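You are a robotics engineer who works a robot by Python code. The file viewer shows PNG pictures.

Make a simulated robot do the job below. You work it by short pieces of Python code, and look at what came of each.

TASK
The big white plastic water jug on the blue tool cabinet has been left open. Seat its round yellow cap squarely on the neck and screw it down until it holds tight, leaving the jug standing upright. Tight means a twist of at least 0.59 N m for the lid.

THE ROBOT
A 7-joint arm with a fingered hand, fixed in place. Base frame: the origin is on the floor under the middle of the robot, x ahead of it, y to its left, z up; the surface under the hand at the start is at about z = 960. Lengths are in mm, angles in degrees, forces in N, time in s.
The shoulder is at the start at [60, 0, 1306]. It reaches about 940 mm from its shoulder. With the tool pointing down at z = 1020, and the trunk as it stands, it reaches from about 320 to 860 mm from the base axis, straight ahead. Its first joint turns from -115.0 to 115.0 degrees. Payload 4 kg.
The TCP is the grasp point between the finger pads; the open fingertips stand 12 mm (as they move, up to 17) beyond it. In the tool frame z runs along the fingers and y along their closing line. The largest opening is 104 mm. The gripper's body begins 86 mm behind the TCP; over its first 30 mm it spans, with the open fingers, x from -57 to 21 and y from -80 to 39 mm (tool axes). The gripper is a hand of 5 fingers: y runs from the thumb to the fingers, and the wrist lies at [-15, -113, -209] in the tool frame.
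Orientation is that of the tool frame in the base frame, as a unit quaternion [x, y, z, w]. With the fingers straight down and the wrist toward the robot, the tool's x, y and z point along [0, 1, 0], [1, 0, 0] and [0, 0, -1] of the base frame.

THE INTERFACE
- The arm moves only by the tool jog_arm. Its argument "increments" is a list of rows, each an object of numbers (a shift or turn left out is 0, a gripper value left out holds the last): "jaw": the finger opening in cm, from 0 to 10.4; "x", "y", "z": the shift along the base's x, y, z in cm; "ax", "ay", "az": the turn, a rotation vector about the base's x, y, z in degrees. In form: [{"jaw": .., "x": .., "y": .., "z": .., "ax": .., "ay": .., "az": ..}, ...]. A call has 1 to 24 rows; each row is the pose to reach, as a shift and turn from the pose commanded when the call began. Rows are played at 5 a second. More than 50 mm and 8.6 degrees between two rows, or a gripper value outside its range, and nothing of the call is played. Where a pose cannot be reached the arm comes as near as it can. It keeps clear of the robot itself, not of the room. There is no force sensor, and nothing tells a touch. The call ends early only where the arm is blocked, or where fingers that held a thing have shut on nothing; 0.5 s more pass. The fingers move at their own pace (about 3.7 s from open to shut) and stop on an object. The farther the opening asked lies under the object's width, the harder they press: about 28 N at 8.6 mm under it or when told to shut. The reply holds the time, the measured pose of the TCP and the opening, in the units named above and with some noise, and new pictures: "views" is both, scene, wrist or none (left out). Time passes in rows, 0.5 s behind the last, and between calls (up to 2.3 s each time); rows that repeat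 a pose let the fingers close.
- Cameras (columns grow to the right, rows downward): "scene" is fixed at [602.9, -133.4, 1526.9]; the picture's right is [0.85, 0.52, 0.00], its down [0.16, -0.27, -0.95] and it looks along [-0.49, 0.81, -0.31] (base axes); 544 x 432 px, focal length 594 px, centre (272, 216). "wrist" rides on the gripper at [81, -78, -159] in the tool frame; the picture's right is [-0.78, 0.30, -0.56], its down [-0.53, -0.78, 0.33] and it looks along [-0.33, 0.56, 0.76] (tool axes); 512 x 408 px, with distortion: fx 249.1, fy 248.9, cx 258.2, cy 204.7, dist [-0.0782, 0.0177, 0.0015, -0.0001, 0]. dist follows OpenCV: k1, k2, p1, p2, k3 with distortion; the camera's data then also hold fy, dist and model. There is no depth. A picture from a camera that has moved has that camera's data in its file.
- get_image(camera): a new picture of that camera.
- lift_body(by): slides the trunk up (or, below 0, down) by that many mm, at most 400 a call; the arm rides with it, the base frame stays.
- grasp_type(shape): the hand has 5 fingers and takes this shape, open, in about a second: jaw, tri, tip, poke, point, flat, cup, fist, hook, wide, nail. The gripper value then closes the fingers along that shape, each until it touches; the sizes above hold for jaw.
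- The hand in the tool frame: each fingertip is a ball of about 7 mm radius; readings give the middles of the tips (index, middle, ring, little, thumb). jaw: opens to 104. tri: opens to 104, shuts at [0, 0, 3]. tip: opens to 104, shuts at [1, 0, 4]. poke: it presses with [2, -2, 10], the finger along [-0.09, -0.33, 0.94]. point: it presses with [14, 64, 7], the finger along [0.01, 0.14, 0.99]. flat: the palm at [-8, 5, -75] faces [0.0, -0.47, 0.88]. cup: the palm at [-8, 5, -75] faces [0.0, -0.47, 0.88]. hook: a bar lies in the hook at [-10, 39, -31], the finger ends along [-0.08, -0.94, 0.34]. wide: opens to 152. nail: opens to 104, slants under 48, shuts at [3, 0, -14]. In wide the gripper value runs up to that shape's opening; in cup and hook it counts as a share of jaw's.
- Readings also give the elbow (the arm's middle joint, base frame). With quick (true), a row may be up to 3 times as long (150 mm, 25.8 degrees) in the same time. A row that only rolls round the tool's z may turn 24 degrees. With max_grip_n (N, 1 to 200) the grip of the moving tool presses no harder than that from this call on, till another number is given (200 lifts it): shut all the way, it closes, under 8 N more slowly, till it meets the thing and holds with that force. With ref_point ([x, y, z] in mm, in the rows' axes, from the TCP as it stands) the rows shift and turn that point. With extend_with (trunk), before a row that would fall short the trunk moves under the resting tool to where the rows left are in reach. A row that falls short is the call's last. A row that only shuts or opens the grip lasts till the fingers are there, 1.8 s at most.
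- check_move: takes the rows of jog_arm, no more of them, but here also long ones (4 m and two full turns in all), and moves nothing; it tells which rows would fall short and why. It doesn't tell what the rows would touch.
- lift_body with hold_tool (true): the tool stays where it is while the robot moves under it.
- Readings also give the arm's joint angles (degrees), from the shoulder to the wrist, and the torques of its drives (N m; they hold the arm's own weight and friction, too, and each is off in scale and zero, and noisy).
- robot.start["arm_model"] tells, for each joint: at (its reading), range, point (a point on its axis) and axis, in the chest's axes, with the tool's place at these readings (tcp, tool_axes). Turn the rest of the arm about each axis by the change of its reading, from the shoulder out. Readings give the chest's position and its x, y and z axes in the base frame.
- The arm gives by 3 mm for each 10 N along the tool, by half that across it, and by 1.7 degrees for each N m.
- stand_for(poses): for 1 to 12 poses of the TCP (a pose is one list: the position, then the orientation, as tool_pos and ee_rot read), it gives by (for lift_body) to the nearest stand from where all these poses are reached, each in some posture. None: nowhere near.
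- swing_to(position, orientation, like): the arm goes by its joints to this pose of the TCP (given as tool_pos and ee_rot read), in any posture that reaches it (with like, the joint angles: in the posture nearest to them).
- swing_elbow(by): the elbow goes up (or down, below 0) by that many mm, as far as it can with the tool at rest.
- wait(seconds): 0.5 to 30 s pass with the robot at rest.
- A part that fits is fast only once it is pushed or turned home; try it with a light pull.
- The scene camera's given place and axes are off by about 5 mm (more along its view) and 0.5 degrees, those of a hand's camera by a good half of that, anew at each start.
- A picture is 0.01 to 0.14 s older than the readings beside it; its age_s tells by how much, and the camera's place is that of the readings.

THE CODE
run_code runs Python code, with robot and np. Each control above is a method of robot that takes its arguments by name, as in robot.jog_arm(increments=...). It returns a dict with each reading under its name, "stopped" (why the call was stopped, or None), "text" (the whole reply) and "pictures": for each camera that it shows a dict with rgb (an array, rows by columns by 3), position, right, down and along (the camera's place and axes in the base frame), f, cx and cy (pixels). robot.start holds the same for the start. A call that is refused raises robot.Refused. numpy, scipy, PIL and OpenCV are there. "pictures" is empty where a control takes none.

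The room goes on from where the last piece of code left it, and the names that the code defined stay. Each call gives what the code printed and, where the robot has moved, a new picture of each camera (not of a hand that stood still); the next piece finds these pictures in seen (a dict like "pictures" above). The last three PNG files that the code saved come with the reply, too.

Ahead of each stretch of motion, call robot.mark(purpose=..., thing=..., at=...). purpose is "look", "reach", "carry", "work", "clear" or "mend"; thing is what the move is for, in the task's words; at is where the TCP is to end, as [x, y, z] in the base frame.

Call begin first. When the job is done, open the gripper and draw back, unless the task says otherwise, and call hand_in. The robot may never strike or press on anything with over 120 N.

Request:
begin()

```text
The code runs in /workdir/runs/start0.
time_s: 0.0
tool_pos: [158.5, 454.4, 1377.6]
ee_rot: [0.707, 0.707, 0.0, 0.001]
grip_width: 103.5
shape: jaw
fingertips: [[5.6, 58.3, 2.8], [-10.7, 58.8, 3.7], [-27.9, 59.2, -0.4], [-43.2, 56.4, -19.0], [0.4, -58.5, 2.2]]
joint angles: [-88.0, 15.0, 4.9, 84.2, -38.4, 84.4, 97.9]
joint torques: [-0.33, -12.07, -0.05, -7.71, -0.97, 0.11, 0.11]
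elbow: [61.9, 88.1, 1643.1]
trunk travel left (down, up): [-886.0, 104.0]
chest position: [1.0, 1.9, 1306.7]
chest axes: [[1.0, -0.0002, 0.0], [0.0002, 1.0, -0.0019], [0.0, 0.0019, 1.0]]
at 0 s; pictures: scene, wrist
```

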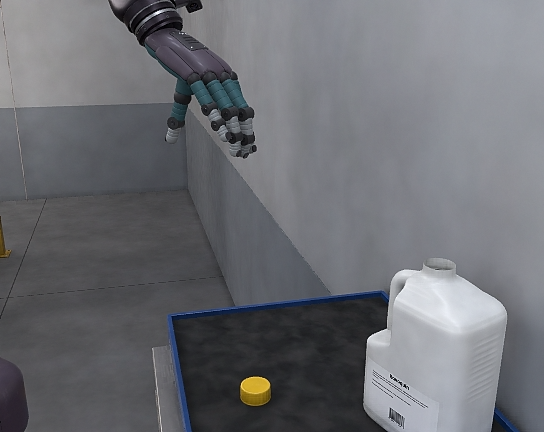

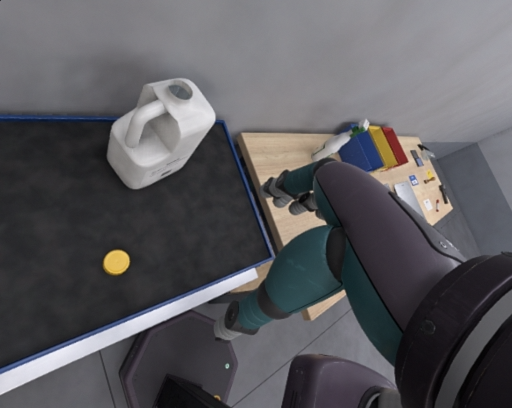

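```python
import numpy as np, cv2
from PIL import Image
s=robot.start
for k,v in s.items():
    if k!='pictures': print(k,v)
for c,p in s['pictures'].items():
    print(c,{k:v for k,v in p.items() if k!='rgb'})
def zoom(p,box,sc,name):
    im=Image.fromarray(p['rgb']).crop(box)
    im=im.resize((im.width*sc,im.height*sc),Image.BICUBIC); im.save(name)
P0=s['pictures']
zoom(P0['scene'],(0,0,544,432),2,'a.png')
zoom(P0['wrist'],(0,0,512,408),2,'b.png')
zoom(P0['scene'],(350,240,530,432),5,'c.png')
```

```text
stopped None
text time_s: 0.0
tool_pos: [158.5, 454.4, 1377.6]
ee_rot: [0.707, 0.707, 0.0, 0.001]
grip_width: 103.5
shape: jaw
fingertips: [[5.6, 58.3, 2.8], [-10.7, 58.8, 3.7], [-27.9, 59.2, -0.4], [-43.2, 56.4, -19.0], [0.4, -58.5, 2.2]]
joint angles: [-88.0, 15.0, 4.9, 84.2, -38.4, 84.4, 97.9]
joint torques: [-0.33, -12.07, -0.05, -7.71, -0.97, 0.11, 0.11]
elbow: [61.9, 88.1, 1643.1]
trunk travel left (down, up): [-886.0, 104.0]
chest position: [1.0, 1.9, 1306.7]
chest axes: [[1.0, -0.0002, 0.0], [0.0002, 1.0, -0.0019], [0.0, 0.0019, 1.0]]
time_s 0.0
tool_pos [158.5, 454.4, 1377.6]
ee_rot [0.707, 0.707, 0.0, 0.001]
grip_width 103.5
shape jaw
fingertips [[5.6, 58.3, 2.8], [-10.7, 58.8, 3.7], [-27.9, 59.2, -0.4], [-43.2, 56.4, -19.0], [0.4, -58.5, 2.2]]
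joint angles [-88.0, 15.0, 4.9, 84.2, -38.4, 84.4, 97.9]
joint torques [-0.33, -12.07, -0.05, -7.71, -0.97, 0.11, 0.11]
elbow [61.9, 88.1, 1643.1]
trunk travel left (down, up) [-886.0, 104.0]
chest position [1.0, 1.9, 1306.7]
chest axes [[1.0, -0.0002, 0.0], [0.0002, 1.0, -0.0019], [0.0, 0.0019, 1.0]]
arm_model {'at': [-87.99, 15.03, 4.88, 84.23, -38.42, 84.36, 97.91], 'range': [[-112.0, 112.0], [-18.0, 155.0], [-147.0, 147.0], [2.0, 152.0], [-164.0, 164.0], [-115.0, 115.0], [-172.0, 172.0]], 'point': [[59.9, -2.3, -99.9], [59.9, -2.5, 0.1], [60.9, 24.5, 101.6], [63.1, 87.5, 338.3], [57.5, 198.0, 320.6], [45.6, 432.7, 283.0], [87.7, 432.9, 227.1]], 'axis': [[0.0, 0.0019, -1.0], [-0.9994, 0.0351, 0.0], [0.0091, 0.2572, 0.9663], [-0.9986, -0.0472, 0.0219], [-0.0501, 0.9862, -0.1581], [-0.7912, -0.1358, -0.5963], [0.6016, 0.0022, -0.7988]], 'slides': [False, False, False, False, False, False, False], 'tcp': [159.0, 448.3, 73.8], 'tool_axes': [[0.0002, 1.0, 0.0029], [1.0, -0.0002, -0.0002], [-0.0002, 0.0029, -1.0]]}
scene {'position': array([ 602.9, -133.4, 1526.9]), 'right': array([0.8538, 0.5206, 0.    ]), 'down': array([ 0.1635, -0.2682, -0.9494]), 'along': array([-0.4943,  0.8106, -0.3141]), 'f': 593.5, 'cx': 272.0, 'cy': 216.0, 'age_s': 0.036}
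wrist {'position': array([  80.9,  534.4, 1536.6]), 'right': array([ 0.2969, -0.7756,  0.557 ]), 'down': array([-0.7773, -0.5351, -0.3308]), 'along': array([ 0.5547, -0.3347, -0.7618]), 'f': 249.1, 'cx': 258.2, 'cy': 204.7, 'fy': 248.9, 'dist': array([-0.0782,  0.0177,  0.0015, -0.0001,  0.    ]), 'model': 'radial', 'age_s': 0.015}
at 0 s; pictures: a.png, b.png, c.png
```

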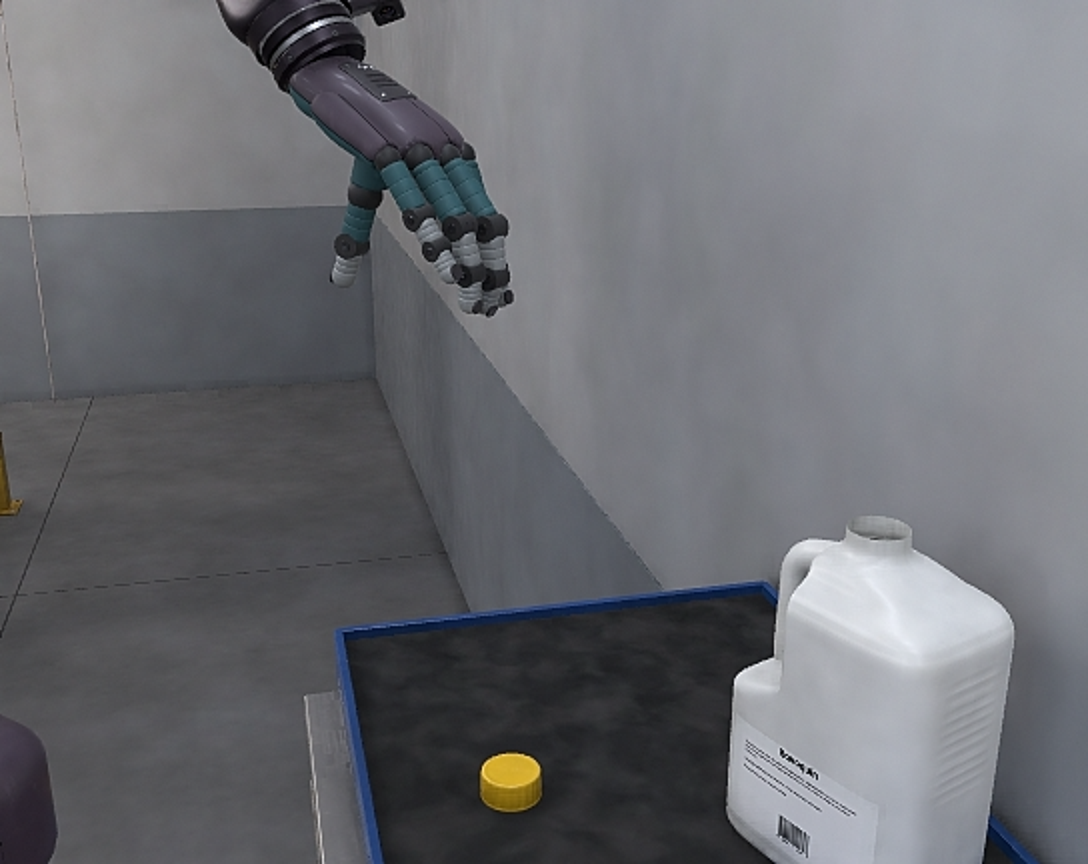

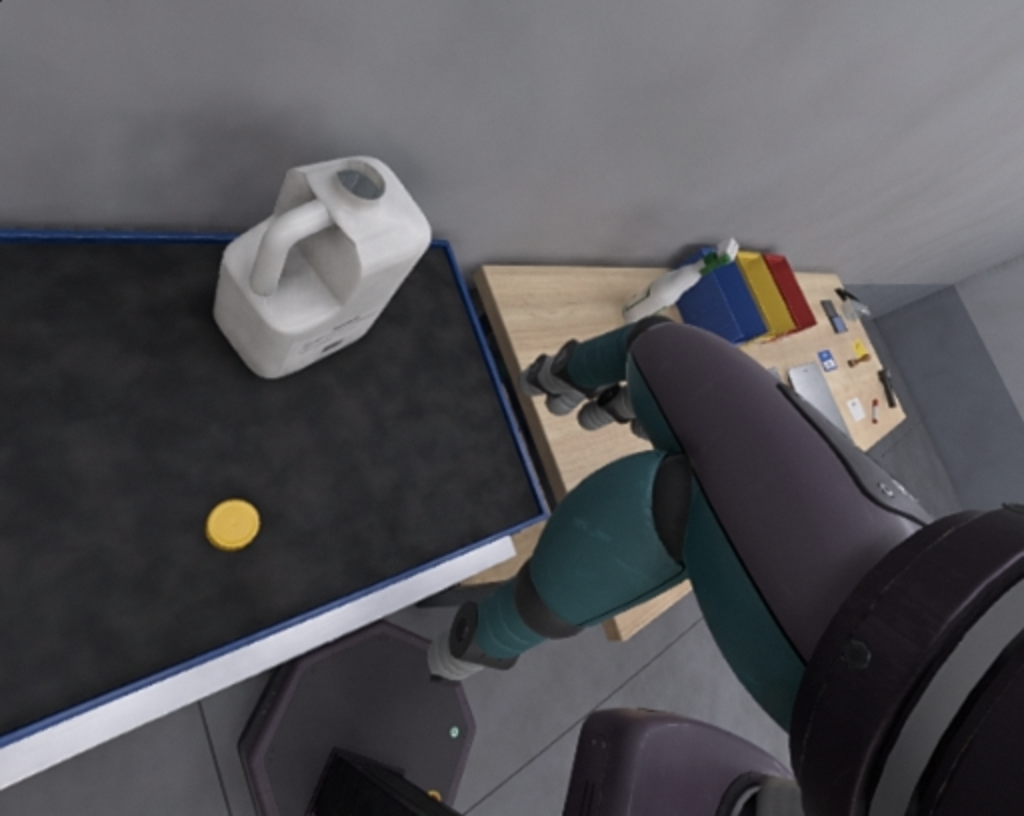

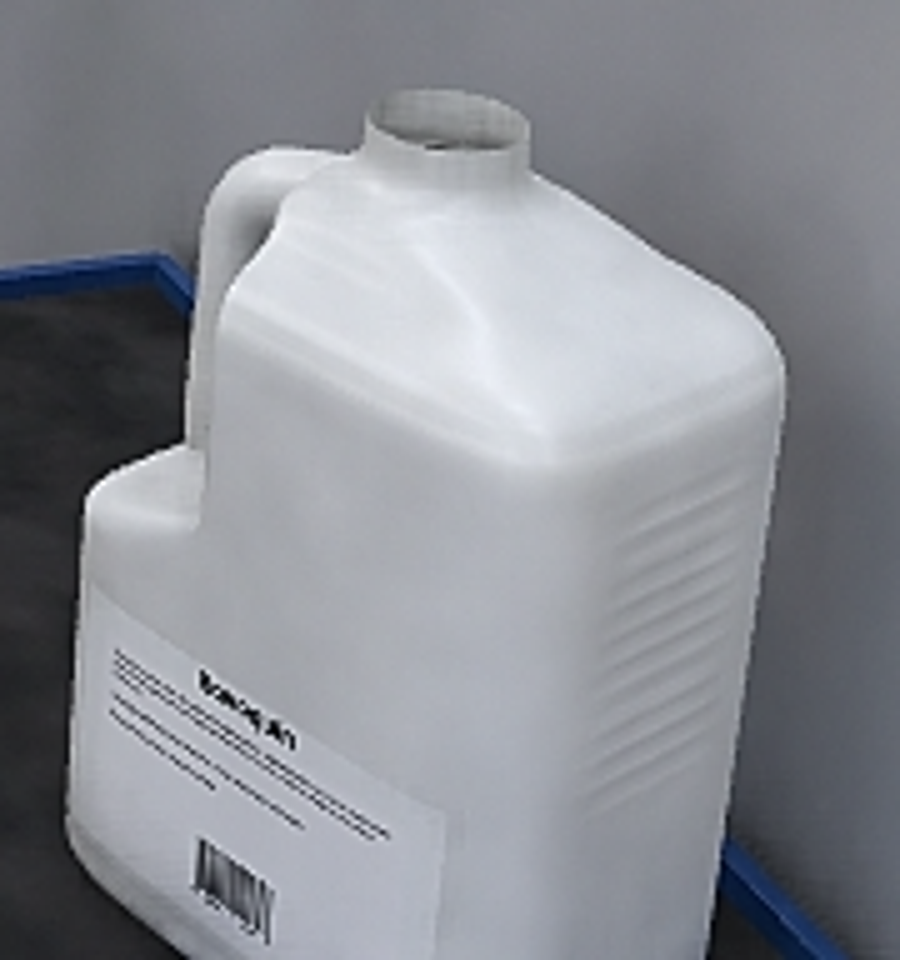

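```python
from scipy.spatial.transform import Rotation as Rot
from scipy.optimize import least_squares
np.set_printoptions(precision=2,suppress=True,linewidth=150)
def K(p): return np.array([[p['f'],0,p['cx']],[0,p.get('fy',p['f']),p['cy']],[0,0,1.]])
def RC(p): return np.array([p['right'],p['down'],p['along']]).T
def ray(p,u,v):
    d=np.array(p.get('dist',np.zeros(5)),float)
    xy=cv2.undistortPoints(np.array([[[u,v]]],float),K(p),d)[0,0]
    r=RC(p)@np.array([xy[0],xy[1],1]); return np.array(p['position']),r/np.linalg.norm(r)
def proj(p,X):
    X=np.atleast_2d(np.array(X,float)); c=(X-p['position'])@RC(p)
    d=np.array(p.get('dist',np.zeros(5)),float)
    return cv2.projectPoints(c,np.zeros(3),np.zeros(3),K(p),d)[0][:,0]
def tri(*obs):
    A=np.zeros((3,3));b=np.zeros(3);rs=[]
    for p,u,v in obs:
        o,r=ray(p,u,v);M=np.eye(3)-np.outer(r,r);A+=M;b+=M@o;rs.append((o,M))
    X=np.linalg.solve(A,b);return X,[np.linalg.norm(M@(X-o)) for o,M in rs]
def onz(p,u,v,z):
    o,r=ray(p,u,v);return o+r*(z-o[2])/r[2]
S,W=P0['scene'],P0['wrist']
print('cap top',tri((S,255.3,385),(W,116.3,261.3)))
print('neck',tri((S,439.2,263.6),(W,180,90)))
print('corner', [onz(S,*uv,970) for uv in [(168,315),(383,291),(190,431),(510,428)]])
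print('corner', [onz(W,*uv,970) for uv in [(223,121),(274,258),(0,116),(0,372)]])
print('jug base', [onz(W,*uv,960) for uv in [(108,158),(132,188),(180,168)]], onz(S,364,408,960))
zoom(S,(230,365,280,415),16,'a.png')
zoom(W,(95,240,140,285),16,'b.png')
zoom(W,(100,70,230,200),7,'c.png')
```

```text
cap top (array([171.86, 529.94, 990.19]), [np.float64(3.2654784721442), np.float64(3.265478472144175)])
neck (array([ 413.9 ,  602.07, 1220.37]), [np.float64(0.21582388193050062), np.float64(0.21582388193025637)])
corner [array([-123.94,  661.8 ,  970.  ]), array([200.11, 988.  , 970.  ]), array([134.86, 409.52, 970.  ]), array([523.18, 653.97, 970.  ])]
corner [array([684.81, 501.95, 970.  ]), array([369.86, 179.84, 970.  ]), array([316.54, 868.91, 970.  ]), array([-39.44, 586.57, 970.  ])]
jug base [array([368.66, 673.32, 960.  ]), array([336.23, 592.3 , 960.  ]), array([454.77, 528.52, 960.  ])] [320.87 600.77 960.  ]
at 0 s; pictures: a.png, b.png, c.png
```

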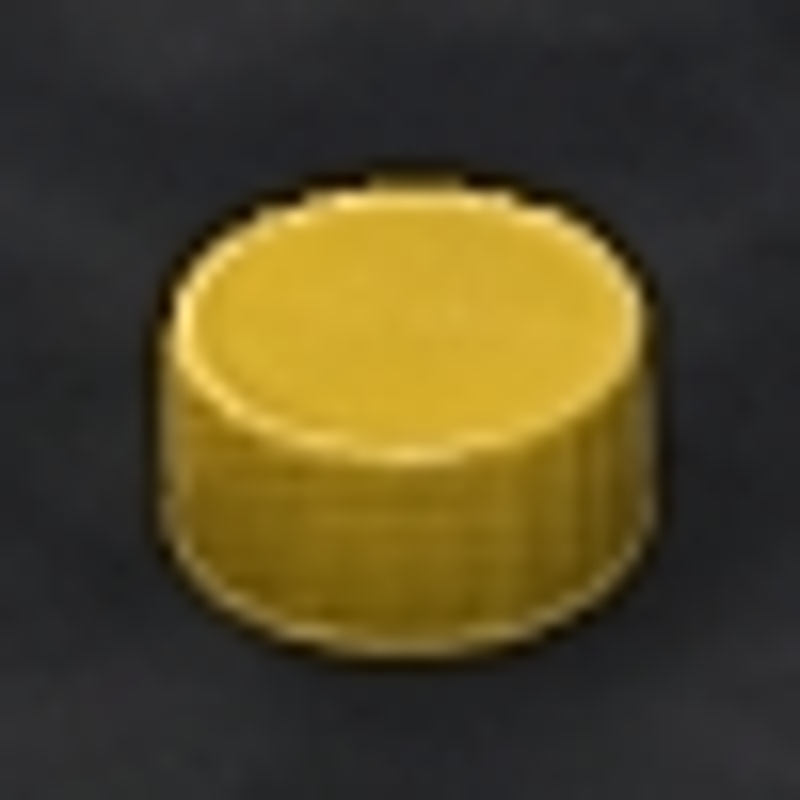

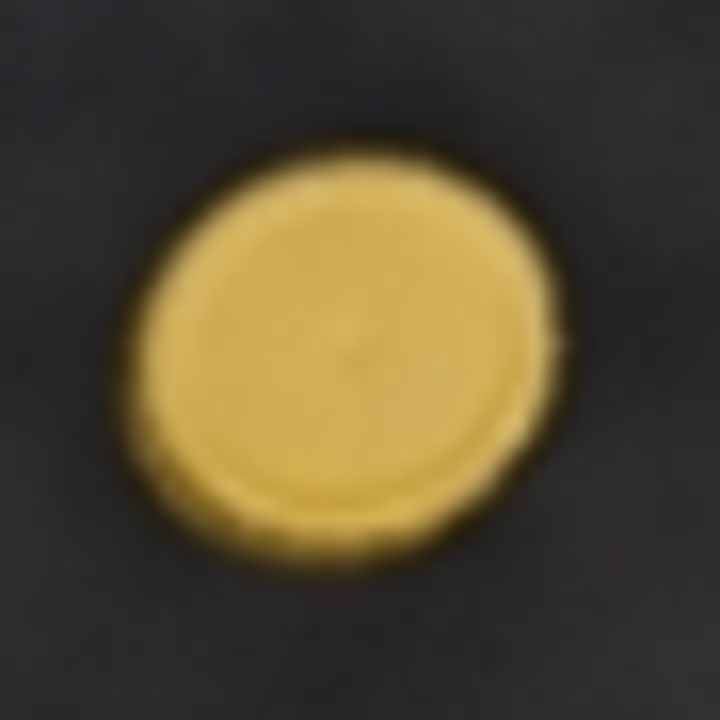

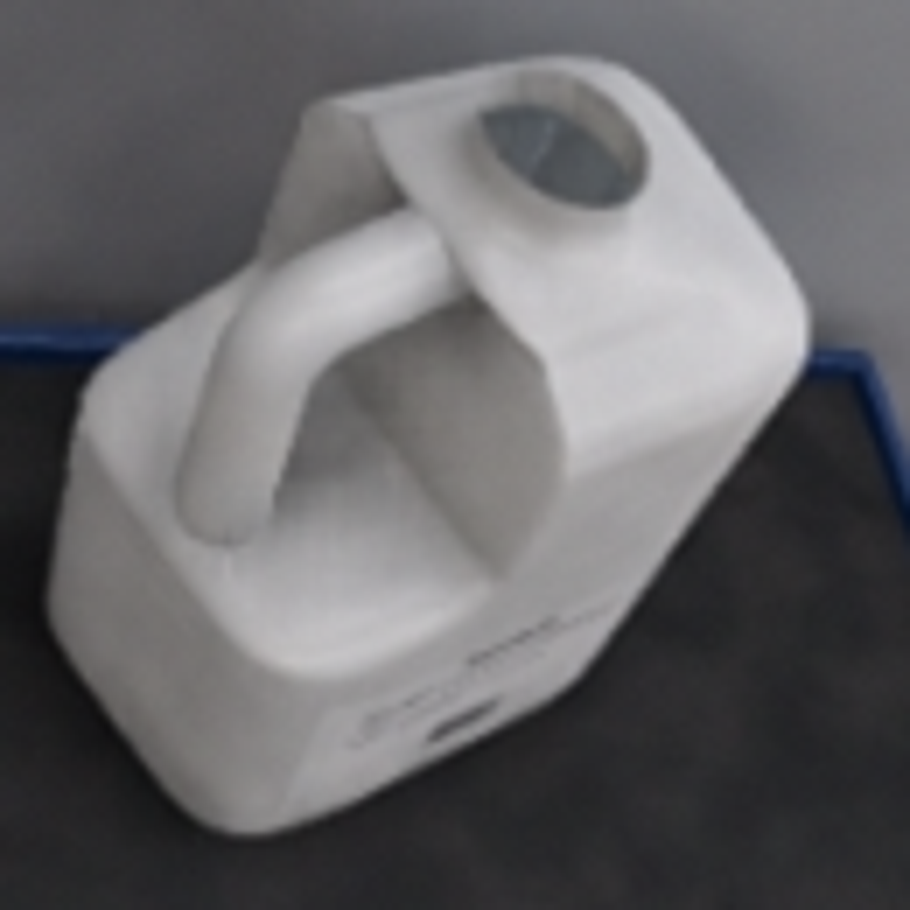

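```python
print('wall/floor',[onz(S,*uv,0) for uv in [(187,190),(222,277),(235,305)]])
print('corner tri', tri((W,223,121),(W,223.1,121))[0])
R0=Rot.from_quat([0.70711,0.70711,0,0])
def Ryaw(psi): return Rot.from_euler('z',psi,degrees=True)*R0
p0=np.array(s['tool_pos'])
def row(p,psi,p0=p0,psi0=0):
    d=(np.array(p)-p0)/10
    return dict(x=d[0],y=d[1],z=d[2],az=psi-psi0)
for g in (45,90,120):
  for top in (135,160):
    rows=[row([172,530,1100],g),row([172,530,982],g),row([172,530,1100],g),row([300,560,1280],(g+top)/2),row([414,602,1280],top),row([414,602,1230],top)]+[row([414,602,1230],a) for a in np.arange(top-15,-70,-15)]
    r=robot.check_move(increments=rows); print(g,top,len(rows),r['text'])
```

```text
wall/floor [array([-2892.  ,  4056.56,     0.  ]), array([-1434.89,  2608.17,     0.  ]), array([-1146.58,  2334.98,     0.  ])]
corner tri [  80.9  534.4 1536.6]
45 135 19 would fall short: row 5, 6, 18, 19 (row 5: joint 4 at its end (1 is at the shoulder); short by 10.0 mm and 4.0 degrees; no clear posture reaches the last pose from here; it does with the tool turned by [29.0, -8.0, 0.0] degrees about the base axes; with extend_with the robot looks for a place from which the rows are in reach)
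fingertips at the last pose, as now bent (base frame): [[449.0, 552.0, 1228.0], [435.0, 543.0, 1227.0], [420.0, 535.0, 1231.0], [406.0, 529.0, 1250.0], [385.0, 651.0, 1229.0]]
45 160 21 would fall short: row 5, 6, 7, 8, 19, 20, 21 (row 5: joint 4 at its end (1 is at the shoulder); short by 37.0 mm and 16.0 degrees; no clear posture reaches the last pose from here; with extend_with the robot looks for a place from which the rows are in reach)
fingertips at the last pose, as now bent (base frame): [[445.0, 550.0, 1228.0], [430.0, 542.0, 1227.0], [414.0, 534.0, 1231.0], [400.0, 530.0, 1250.0], [390.0, 653.0, 1229.0]]
90 135 19 would fall short: row 5, 6, 18, 19 (row 5: joint 4 at its end (1 is at the shoulder); short by 14.0 mm and 2.0 degrees; no clear posture reaches the last pose from here; it does with the tool turned by [29.0, -8.0, 0.0] degrees about the base axes; with extend_with the robot looks for a place from which the rows are in reach)
fingertips at the last pose, as now bent (base frame): [[449.0, 552.0, 1228.0], [435.0, 543.0, 1227.0], [420.0, 535.0, 1231.0], [406.0, 529.0, 1250.0], [385.0, 651.0, 1229.0]]
90 160 21 would fall short: row 5, 6, 7, 8, 19, 20, 21 (row 5: joint 4 at its end (1 is at the shoulder); short by 46.0 mm and 13.0 degrees; no clear posture reaches the last pose from here; with extend_with the robot looks for a place from which the rows are in reach)
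fingertips at the last pose, as now bent (base frame): [[445.0, 550.0, 1228.0], [430.0, 542.0, 1227.0], [414.0, 534.0, 1231.0], [400.0, 530.0, 1250.0], [390.0, 653.0, 1229.0]]
120 135 19 would fall short: row 5, 18, 19 (row 5: joint 4 at its end (1 is at the shoulder); short by 16.0 mm and 1.0 degrees; no clear posture reaches the last pose from here; it does with the tool turned by [29.0, -8.0, 0.0] degrees about the base axes; with extend_with the robot looks for a place from which the rows are in reach)
fingertips at the last pose, as now bent (base frame): [[449.0, 552.0, 1228.0], [435.0, 543.0, 1227.0], [420.0, 535.0, 1231.0], [406.0, 529.0, 1250.0], [385.0, 651.0, 1229.0]]
120 160 21 would fall short: row 5, 6, 7, 8, 19, 20, 21 (row 5: joint 4 at its end (1 is at the shoulder); short by 55.0 mm and 9.0 degrees; no clear posture reaches the last pose from here; with extend_with the robot looks for a place from which the rows are in reach)
fingertips at the last pose, as now bent (base frame): [[445.0, 550.0, 1228.0], [430.0, 542.0, 1227.0], [414.0, 534.0, 1231.0], [400.0, 530.0, 1250.0], [390.0, 653.0, 1229.0]]
at 0 s; pictures: scene, wrist
```

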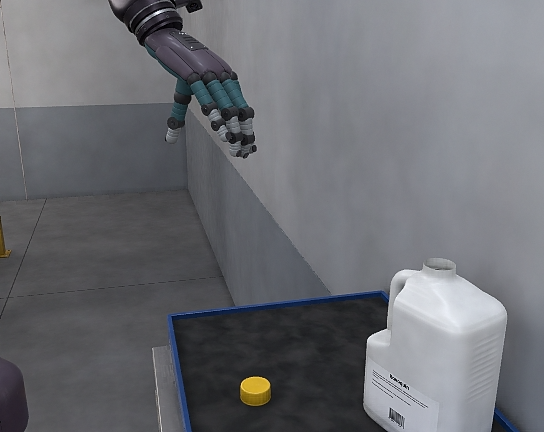

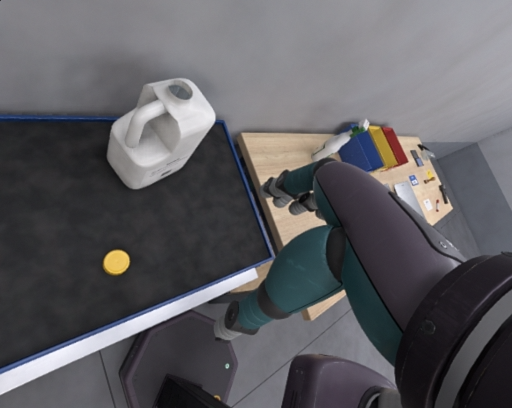

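```python
AM=s['arm_model']
def fk(q,chest=np.array([1,1.9,1306.7])):
    R=np.eye(3);t=np.zeros(3);pts=[];axs=[]
    for i in range(7):
        a=np.array(AM['axis'][i]);p=np.array(AM['point'][i])
        pts.append(R@p+t+chest);axs.append(R@a)
        Ri=Rot.from_rotvec(a/np.linalg.norm(a)*np.radians(q[i]-AM['at'][i])).as_matrix()
        t=t+R@(p-Ri@p);R=R@Ri
    return R@np.array(AM['tcp'])+t+chest,R@np.array(AM['tool_axes']).T,np.array(pts),np.array(axs)
lo,hi=np.array(AM['range']).T
def ik(p,R,q0,chest=np.array([1,1.9,1306.7])):
    def f(q):
        P,Q,_,_=fk(q,chest)
        return np.r_[P-p,300*Rot.from_matrix(Q@R.as_matrix().T).as_rotvec(),0.02*(q-q0)]
    r=least_squares(f,np.clip(q0,lo+.01,hi-.01),bounds=(lo,hi));return r.x,np.linalg.norm(r.fun[:6])
q=np.array(AM['at'])
for p,a in [([172,530,1100],60),([172,530,982],90),([172,530,1100],90),([414,602,1270],110)]+[([414,602,1230],a) for a in range(130,-50,-10)]:
    q,e=ik(np.array(p),Ryaw(a),q);print(p,a,q,round(e,1),fk(q)[2][3],fk(q)[2][5])
for g in (90,110):
  for top in (110,120):
    rows=[row([172,530,1100],g),row([172,530,982],g),row([172,530,1100],g),row([300,560,1270],(g+top)/2),row([414,602,1270],top),row([414,602,1230],top)]+[row([414,602,1230],a) for a in np.arange(top-10,-41,-10)]
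    r=robot.check_move(increments=rows); print(g,top,len(rows),r['text'])
```

```text
[172, 530, 1100] 60 [-79.64  37.72   1.72 104.16 -77.63  13.65  93.69] 0.0 [  99.43  209.44 1584.09] [ 128.28  424.27 1309.24]
[172, 530, 982] 90 [-86.41  56.68 -16.8   99.81 -55.7  -23.11  51.63] 0.0 [  79.26  290.89 1499.64] [ 187.01  416.55 1191.22]
[172, 530, 1100] 90 [-94.45  41.69 -27.6  103.   -89.18 -24.35  86.83] 0.0 [  42.88  230.93 1568.63] [ 187.01  416.53 1309.2 ]
[414, 602, 1270] 110 [ -62.49   61.19  -39.75   35.03 -110.94  -77.99  107.31] 0.0 [ 202.56  271.05 1475.99] [ 466.88  500.51 1479.21]
[414, 602, 1230] 130 [ -53.74   74.36  -36.02   11.74 -108.67  -90.82   99.12] 0.0 [ 260.26  270.93 1401.74] [ 498.4   524.73 1439.22]
[414, 602, 1230] 120 [ -59.68   66.98  -38.15   29.47 -108.97  -82.16   99.12] 0.0 [ 223.56  277.15 1444.22] [ 483.73  511.28 1439.22]
[414, 602, 1230] 110 [ -63.96   62.8   -40.31   39.7  -108.78  -74.69  102.99] 0.0 [ 197.57  278.76 1467.34] [ 466.91  500.54 1439.22]
[414, 602, 1230] 100 [ -68.03   59.9   -42.79   47.26 -108.66  -67.76  108.57] 0.0 [ 174.22  279.83 1482.89] [ 448.49  492.9  1439.23]
[414, 602, 1230] 90 [ -72.14   57.99  -45.7    53.04 -108.89  -61.41  115.65] 0.0 [ 151.96  281.47 1492.89] [ 429.02  488.57 1439.23]
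[414, 602, 1230] 80 [ -76.35   57.04  -49.18   57.35 -109.7   -55.87  124.3 ] 0.0 [ 130.22  284.39 1497.76] [ 409.09  487.69 1439.23]
[414, 602, 1230] 70 [ -80.63   57.15  -53.37   60.32 -111.24  -51.51  134.68] 0.0 [ 108.8   289.11 1497.23] [ 389.31  490.29 1439.24]
[414, 602, 1230] 60 [ -84.79   58.39  -58.31   61.98 -113.49  -48.79  146.77] 0.0 [  87.99  295.84 1490.85] [ 370.29  496.28 1439.24]
[414, 602, 1230] 50 [ -88.5    60.71  -63.83   62.35 -116.3   -48.05  160.25] 0.0 [  68.94  304.19 1478.63] [ 352.59  505.49 1439.25]
[414, 602, 1230] 40 [ -92.79   68.34  -77.98   61.44 -109.92  -53.7   172.  ] 0.0 [  45.13  324.04 1436.62] [ 336.76  517.61 1439.24]
[414, 602, 1230] 30 [-96.22  80.11 -97.5   67.67 -90.01 -62.53 172.  ] 32.8 [  23.63  342.05 1367.57] [ 329.37  499.7  1432.35]
[414, 602, 1230] 20 [-98.71  79.36 -95.9   74.16 -90.   -59.09 172.  ] 72.8 [   8.86  339.28 1372.07] [ 326.7   476.44 1423.99]
[414, 602, 1230] 10 [-100.64   77.65  -93.1    79.94  -90.    -54.64  172.  ] 113.2 [  -2.15  335.28 1382.31] [ 325.8   453.53 1413.85]
[414, 602, 1230] 0 [-102.18   74.31  -88.17   85.53  -90.    -47.72  172.  ] 153.4 [ -10.09  328.59 1402.12] [ 324.69  430.75 1398.99]
[414, 602, 1230] -10 [-102.84   66.78  -77.29   91.61  -89.99  -33.37  172.  ] 192.0 [ -10.52  312.74 1445.4 ] [ 317.54  409.49 1370.93]
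[414, 602, 1230] -20 [-72.12  67.44 -15.15  23.82 -23.02  87.29  87.1 ] 0.1 [ 160.16  306.71 1441.69] [ 302.22  626.62 1439.2 ]
[414, 602, 1230] -30 [-69.35  78.29 -15.05   2.   -22.72 102.75  91.08] 3.7 [ 181.79  319.92 1378.5 ] [ 306.45  641.44 1438.61]
[414, 602, 1230] -40 [-69.24  78.45 -14.88   2.   -22.23 106.75  99.51] 19.1 [ 182.49  319.87 1377.52] [ 307.8   641.32 1436.64]
90 110 21 would fall short: row 21 (row 21: joint 4 at its end (1 is at the shoulder); short by 2.0 mm and 10.0 degrees; no clear posture reaches the last pose from here; it does with the tool turned by [30.0, 3.0, 0.0] degrees about the base axes; with extend_with the robot looks for a place from which the rows are in reach)
fingertips at the last pose, as now bent (base frame): [[463.0, 567.0, 1228.0], [453.0, 553.0, 1227.0], [442.0, 540.0, 1231.0], [431.0, 530.0, 1250.0], [369.0, 638.0, 1229.0]]
90 120 22 would fall short: row 22 (row 22: joint 4 at its end (1 is at the shoulder); short by 2.0 mm and 10.0 degrees; no clear posture reaches the last pose from here; it does with the tool turned by [30.0, 3.0, 0.0] degrees about the base axes; with extend_with the robot looks for a place from which the rows are in reach)
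fingertips at the last pose, as now bent (base frame): [[463.0, 567.0, 1228.0], [453.0, 553.0, 1227.0], [442.0, 540.0, 1231.0], [431.0, 530.0, 1250.0], [369.0, 638.0, 1229.0]]
110 110 21 would fall short: row 21 (row 21: joint 4 at its end (1 is at the shoulder); short by 2.0 mm and 10.0 degrees; no clear posture reaches the last pose from here; it does with the tool turned by [30.0, 3.0, 0.0] degrees about the base axes; with extend_with the robot looks for a place from which the rows are in reach)
fingertips at the last pose, as now bent (base frame): [[463.0, 567.0, 1228.0], [453.0, 553.0, 1227.0], [442.0, 540.0, 1231.0], [431.0, 530.0, 1250.0], [369.0, 638.0, 1229.0]]
110 120 22 would fall short: row 22 (row 22: joint 4 at its end (1 is at the shoulder); short by 2.0 mm and 10.0 degrees; no clear posture reaches the last pose from here; it does with the tool turned by [30.0, 3.0, 0.0] degrees about the base axes; with extend_with the robot looks for a place from which the rows are in reach)
fingertips at the last pose, as now bent (base frame): [[463.0, 567.0, 1228.0], [453.0, 553.0, 1227.0], [442.0, 540.0, 1231.0], [431.0, 530.0, 1250.0], [369.0, 638.0, 1229.0]]
at 0 s; pictures: scene, wrist
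```

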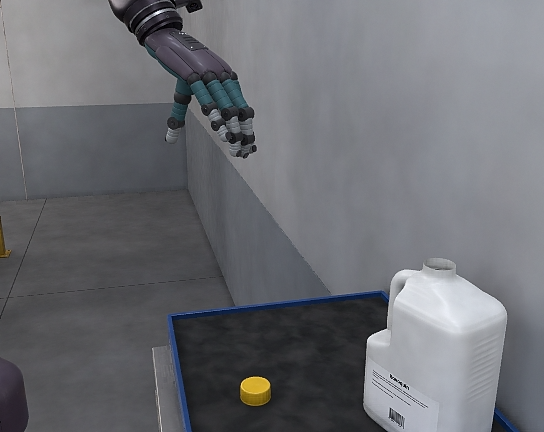

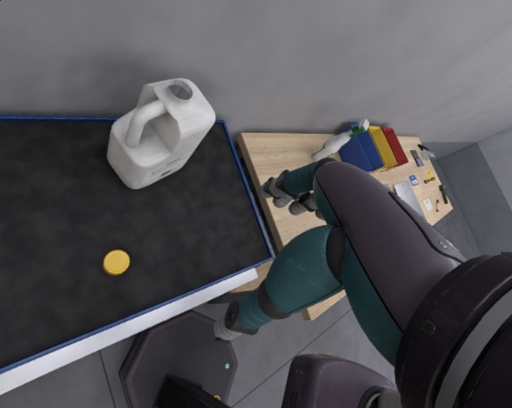

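```python
cmd=dict(p=np.array(s['tool_pos'],float),R=Ryaw(0),jaw=10.4)
LOG=[]
def show(r):
    R=Rot.from_quat(r['ee_rot']);e=(R*R0.inv()).as_euler('zyx',degrees=True)
    print('t',r['time_s'],'pos',r['tool_pos'],'yaw,tilt',e,'grip',r['grip_width'],'stopped',r['stopped'])
    print('  tips',r['fingertips']);print('  q',r['joint angles'],'tau',r['joint torques'],'chest',r['chest position'])
def mkrows(poses):
    rows=[]
    for p,R,j in poses:
        d=(np.array(p)-cmd['p'])/10;a=(R*cmd['R'].inv()).as_rotvec(degrees=True)
        w=dict(x=float(d[0]),y=float(d[1]),z=float(d[2]),ax=float(a[0]),ay=float(a[1]),az=float(a[2]))
        if j is not None:w['jaw']=float(j)
        rows.append(w)
    return rows
def play(poses,views='both',**kw):
    r=robot.jog_arm(increments=mkrows(poses),views=views,**kw)
    cmd['p']=np.array(poses[-1][0],float);cmd['R']=poses[-1][1]
    if poses[-1][2] is not None:cmd['jaw']=poses[-1][2]
    LOG.append(r);show(r)
    if r['stopped'] or 'short' in r['text']:print(r['text'])
    return r
def ease(n,a=0.25):
    t=np.arange(1,n+1)/n;v=1/(1-a)
    return np.where(t<a,v*t*t/(2*a),np.where(t>1-a,1-v*(1-t)**2/(2*a),v*(t-a/2)))
tgt=np.array([172,530,1045.])
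robot.mark(purpose='reach',thing='yellow cap',at=[172,530,980])
r=robot.grasp_type(shape='tri');show(r)
pa=cmd['p'].copy()
r=play([(pa+(tgt-pa)*u,Ryaw(30*u),8.0) for u in ease(13)])
P1=r['pictures']
```

```text
t 0.9 pos [158.0, 454.5, 1378.0] yaw,tilt [-0.   -0.08 -0.08] grip 102.4 stopped None
  tips [[8.7, 58.0, 3.7], [-8.8, 59.4, 4.0], [-24.8, -7.4, -52.6], [-36.8, -7.8, -54.5], [0.4, -58.5, 2.2]]
  q [-88.0, 15.1, 4.9, 84.1, -38.4, 84.5, 97.9] tau [-0.36, -11.95, -0.04, -7.71, -0.97, 0.15, 0.07] chest [0.9, 1.9, 1306.7]
t 5.0 pos [173.8, 528.8, 1045.2] yaw,tilt [29.9   0.16 -0.04] grip 78.8 stopped None
  tips [[8.8, 46.5, 4.1], [-7.6, 46.6, 4.2], [-25.3, -6.9, -55.3], [-35.5, -7.6, -60.8], [0.2, -47.5, 2.9]]
  q [-89.5, 47.2, -3.1, 98.2, -67.4, 30.8, 116.5] tau [-0.67, -18.36, -0.83, -4.58, -0.37, 0.43, 0.08] chest [-0.3, 3.0, 1305.0]
at 5 s; pictures: scene, wrist
```

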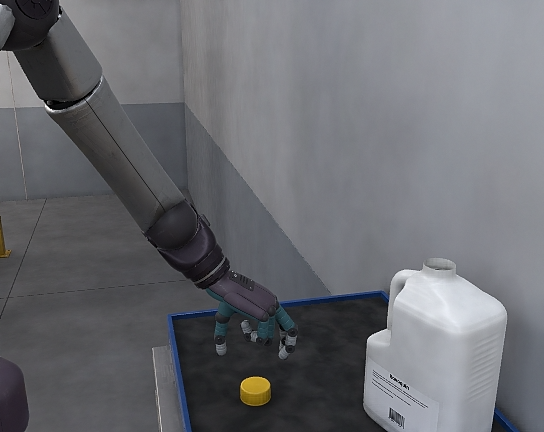

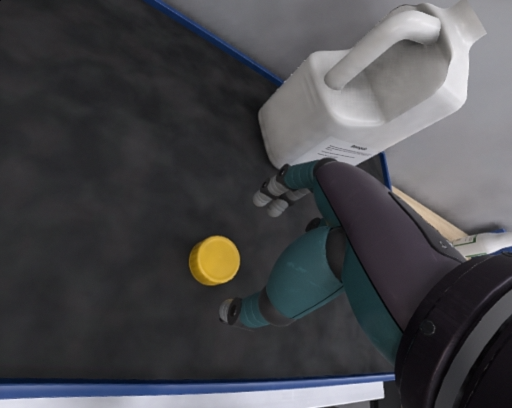

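```python
from scipy.ndimage import map_coordinates, gaussian_filter
from scipy.spatial import ConvexHull
def yel(p):
    a=p['rgb'].astype(float);return (a[...,0]+a[...,1])/2-a[...,2]
def outline(p,c,rmax,n=72):
    a=p['rgb'].astype(float);L=a[...,0]*.5+a[...,1]*.5;Y=yel(p);pts=[]
    for t in np.linspace(0,2*np.pi,n,endpoint=False):
        rr=np.arange(0,rmax,.1);u=c[0]+rr*np.cos(t);v=c[1]+rr*np.sin(t)
        y=map_coordinates(Y,[v,u],order=1);l=map_coordinates(L,[v,u],order=1)
        i=np.argmax(y<45)
        a0,a1=max(i-22,0),min(i+22,len(rr)-1)
        g=-np.gradient(gaussian_filter(l,4));w=g[a0:a1].clip(0);k=a0+np.argmax(w)
        th=(l[max(i-14,0)]+l[a1])/2
        k=a1-np.argmax(l[a0:a1+1][::-1]>th)
        pts.append([u[k],v[k]])
    return np.array(pts)
TH=np.linspace(0,2*np.pi,120,endpoint=False)
def circ(c,r,ax=(0,0,1)):
    ax=np.array(ax,float);ax/=np.linalg.norm(ax);e1=np.cross([0,1,0],ax);e1/=np.linalg.norm(e1);e2=np.cross(ax,e1)
    return np.array(c)+r*(np.outer(np.cos(TH),e1)+np.outer(np.sin(TH),e2))
def hulld(uv,pts):
    h=ConvexHull(uv);return (pts@h.equations[:,:2].T+h.equations[:,2]).max(1)
def cyl(c,r,h,ax=(0,0,1)):
    ax=np.array(ax,float);ax/=np.linalg.norm(ax);c=np.array(c)
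    return np.r_[circ(c,r-1,ax),circ(c-ax*1,r,ax),circ(c-ax*h,r,ax)]
def over(p,box,sc,name,curves=(),pts=()):
    im=np.array(Image.fromarray(p['rgb']).crop(box).resize(((box[2]-box[0])*sc,(box[3]-box[1])*sc),Image.BICUBIC))
    f=lambda uv:((np.array(uv)-box[:2]+.5)*sc-.5).round().astype(np.int32)
    for c in curves:
        for q in f(proj(p,c)):cv2.circle(im,tuple(int(x) for x in q),1 if len(c)>10 else 4,(255,0,0),-1)
    for q in pts:cv2.circle(im,tuple(int(x) for x in f(q)),2,(0,255,255),-1)
    Image.fromarray(im).save(name)
W1,S1=P1['wrist'],P1['scene'];r1=r
o0=outline(W,(116,262),22);o1=outline(W1,(214,260),36);os_=outline(S,(255,391),24)
f=lambda x:np.r_[hulld(proj(W,cyl(x[:3],x[3],x[4])),o0),hulld(proj(W1,cyl(x[:3],x[3],x[4])),o1),hulld(proj(S,cyl(x[:3],x[3],x[4]))+x[5:7],os_)]
z=least_squares(f,[172,530,985,24,22,0,0]);print(z.x,np.std(z.fun));capfit=z.x
def tipsW(r):return np.array(r['tool_pos'])+Rot.from_quat(r['ee_rot']).apply(r['fingertips'])
over(W1,(170,170,320,340),6,'a.png',[cyl(z.x[:3],*z.x[3:5]),tipsW(r1)],o1)
over(S1,(200,300,320,420),8,'b.png',[cyl(z.x[:3],*z.x[3:5]),tipsW(r1)],os_)
over(S,(150,60,270,180),8,'c.png',[tipsW(s)])
```

```text
[176.12 530.89 981.07  23.47  21.36  -5.09  -5.71] 0.26404996898097594
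at 5 s; pictures: a.png, b.png, c.png
```

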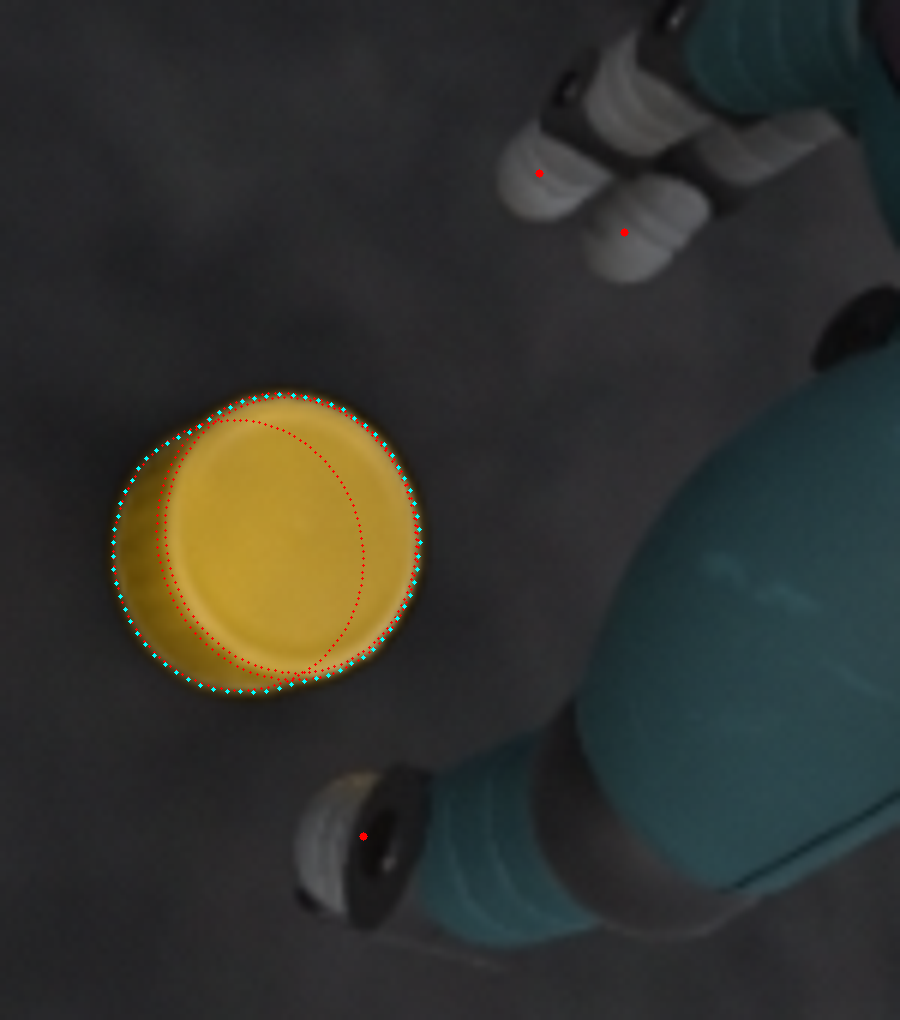

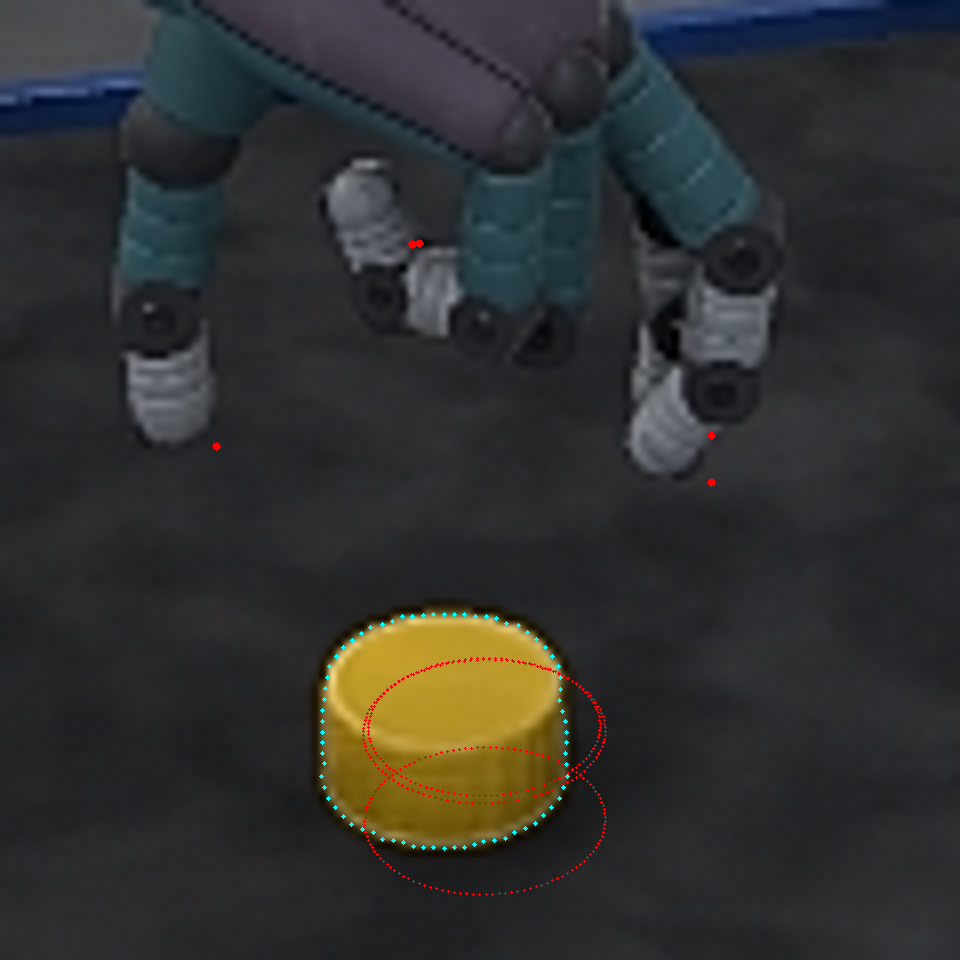

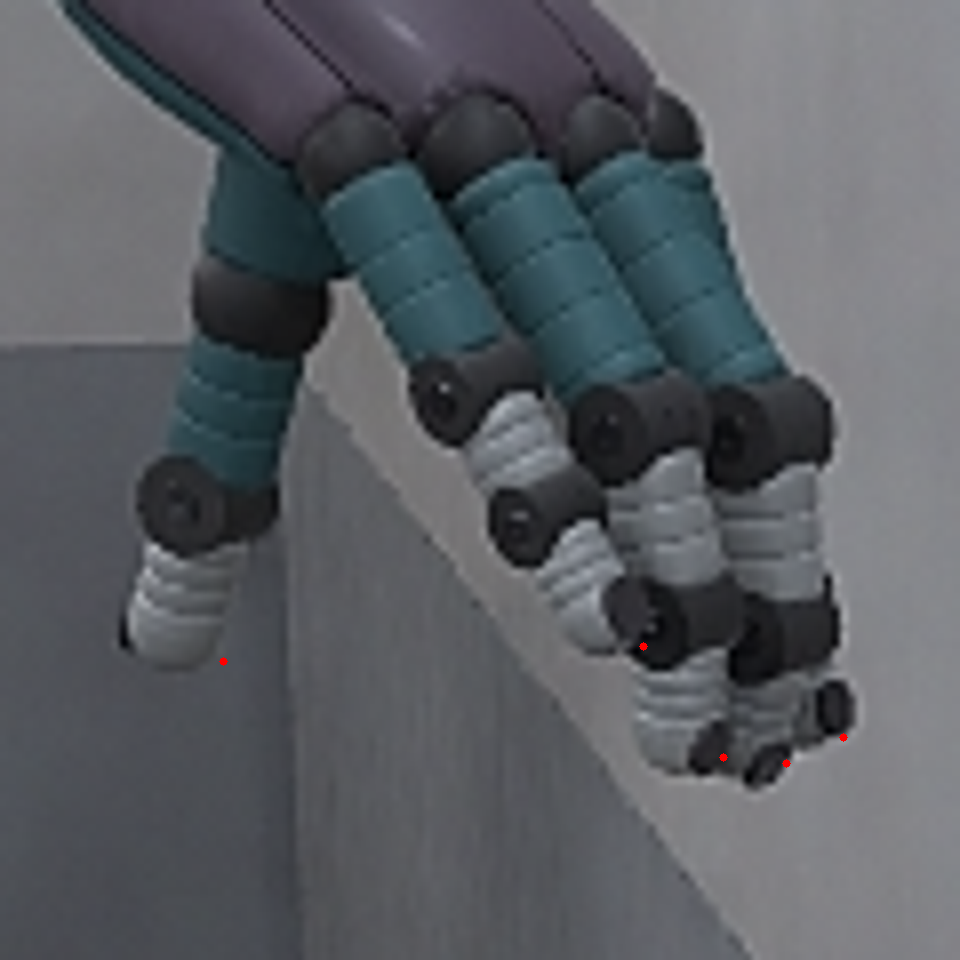

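```python
robot.mark(purpose='reach',thing='yellow cap',at=[176.5,531,975.5])
pa=cmd['p'].copy();tgt=np.array([175.0,532.1,975.5])
ps=[(pa+(tgt-pa)*u,Ryaw(30),8.0-1.8*u) for u in ease(6)]+[(tgt,Ryaw(30),0.0)]
r=play(ps);P2=r['pictures'];r2=r
over(P2['wrist'],(190,190,320,320),7,'a.png',[cyl(capfit[:3],*capfit[3:5]),tipsW(r)])
zoom(P2['scene'],(205,330,305,420),9,'b.png')
```

```text
t 8.6 pos [175.2, 531.1, 975.4] yaw,tilt [29.9   0.16 -0.04] grip 35.0 stopped None
  tips [[9.3, 25.1, 3.7], [-9.3, 26.5, 4.4], [-25.4, -6.8, -62.4], [-36.4, -8.1, -67.0], [-0.3, -29.0, 2.9]]
  q [-93.1, 57.6, -8.2, 94.7, -73.4, 25.5, 127.3] tau [-0.25, -19.06, -1.58, -4.05, -0.31, 0.46, 0.11] chest [-0.3, 3.2, 1305.0]
at 9 s; pictures: scene, wrist, a.png, b.png
```

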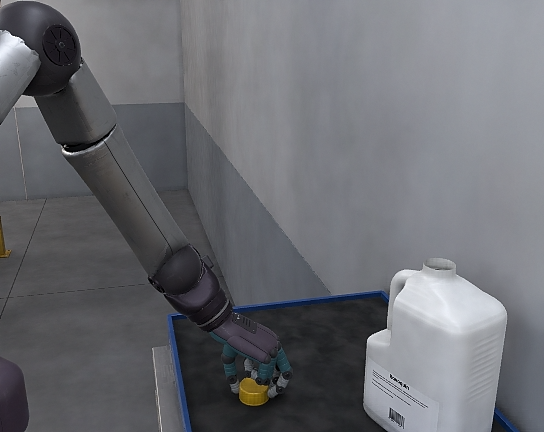

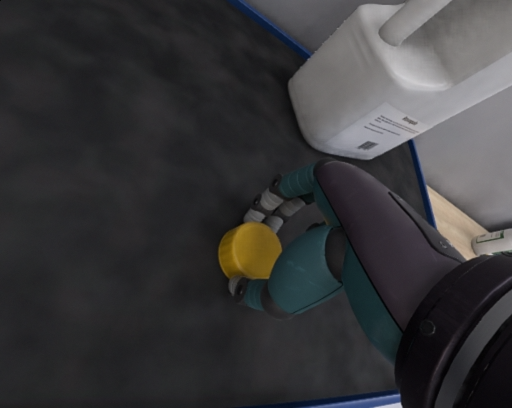

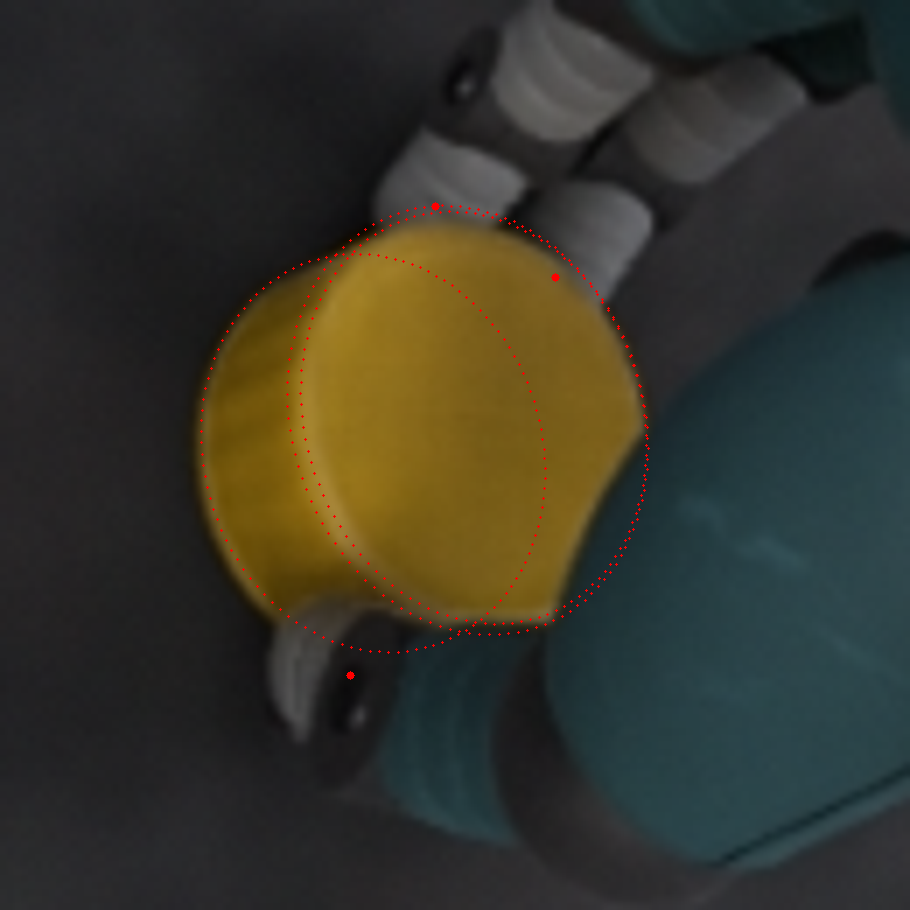

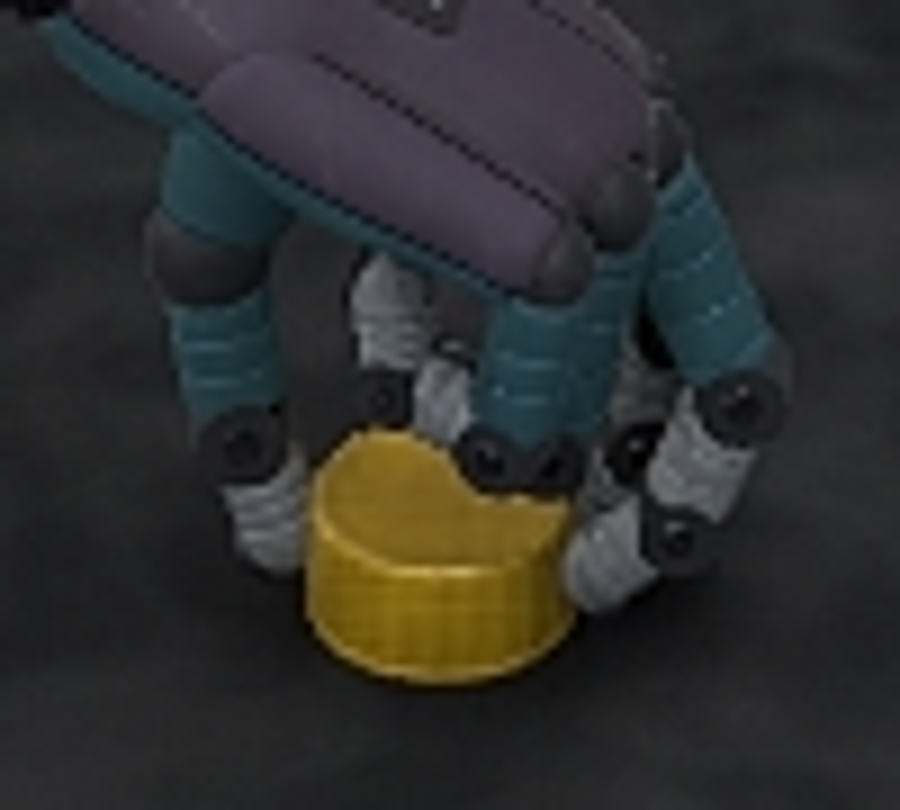

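```python
print(tri((S,439.0+5.8,263.4+5.3),(W,180.2,89.5)))
print(tri((S,439.0+5.8,263.4+5.3),(W,180.2,89.5),(W1,476,13)))
neck=tri((S,439.0+5.8,263.4+5.3),(W,180.2,89.5))[0]
def sh(p,du=-5.8,dv=-5.3):
    q=dict(p);q['cx']=p['cx']+du;q['cy']=p['cy']+dv;return q
over(sh(S),(410,245,470,295),14,'a.png',[circ(neck,21.3)])
over(W,(155,70,205,115),16,'b.png',[circ(neck,21.3)])
over(W1,(432,0,512,70),10,'c.png',[circ(neck,21.3)])
def bez(P,u):
    P=[np.array(x,float) for x in P]
    while len(P)>1:P=[a*(1-u)+b*u for a,b in zip(P[:-1],P[1:])]
    return P[0]
pa=cmd['p'].copy();tgt=neck+[0,0,55]
def carry():
    ps=[]
    n=22
    for u in ease(n,.2):
        w=np.clip((u-.12)/.88,0,1)
        ps.append((bez([pa,pa+[0,0,270],tgt+[-130,-40,45],tgt],u),Ryaw(30+85*w),None))
    return ps
ps=carry()
for p,R,_ in ps:print(p,(R*R0.inv()).as_euler('zyx',degrees=True)[0])
print(robot.check_move(increments=mkrows(ps[1::2]+[(neck+[0,0,5],Ryaw(a),None) for a in range(115,-26,-14)]))['text'])
```

```text
(array([ 421.51,  603.65, 1214.24]), [np.float64(0.3050457019371609), np.float64(0.3050457019374636)])
(array([ 421.31,  603.21, 1215.05]), [np.float64(0.846617482559685), np.float64(0.4991052000361777), np.float64(0.8785211451553342)])
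[175.01 532.1  980.7 ] 29.999999999999993
[175.23 532.16 996.02] 29.999999999999993
[ 176.16  532.42 1020.55] 29.999999999999993
[ 178.62  533.08 1052.83] 29.999999999999993
[ 183.43  534.4  1089.43] 33.77582644628099
[ 190.26  536.28 1123.12] 39.26394628099173
[ 198.91  538.67 1153.27] 44.752066115702476
[ 209.27  541.55 1179.99] 50.24018595041322
[ 221.24  544.9  1203.37] 55.728305785123965
[ 234.68  548.68 1223.51] 61.216425619834695
[ 249.51  552.87 1240.49] 66.70454545454545
[ 265.59  557.46 1254.43] 72.19266528925617
[ 282.81  562.4  1265.41] 77.68078512396694
[ 301.07  567.68 1273.54] 83.1689049586777
[ 320.25  573.28 1278.9 ] 88.65702479338844
[ 340.23  579.16 1281.6 ] 94.14514462809917
[ 360.9   585.29 1281.73] 99.63326446280992
[ 381.77  591.55 1279.45] 105.02160030052592
[ 399.01  596.77 1275.91] 109.38715016904585
[ 411.47  600.57 1272.5 ] 112.50540007513149
[ 418.99  602.88 1270.09] 114.37635001878286
[ 421.51  603.65 1269.24] 115.0
every row is in reach
fingertips at the last pose, as now bent (base frame): [[449.0, 599.0, 1216.0], [442.0, 582.0, 1216.0], [406.0, 583.0, 1282.0], [400.0, 572.0, 1287.0], [396.0, 614.0, 1217.0]]
at 9 s; pictures: scene, wrist, a.png, b.png, c.png
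```

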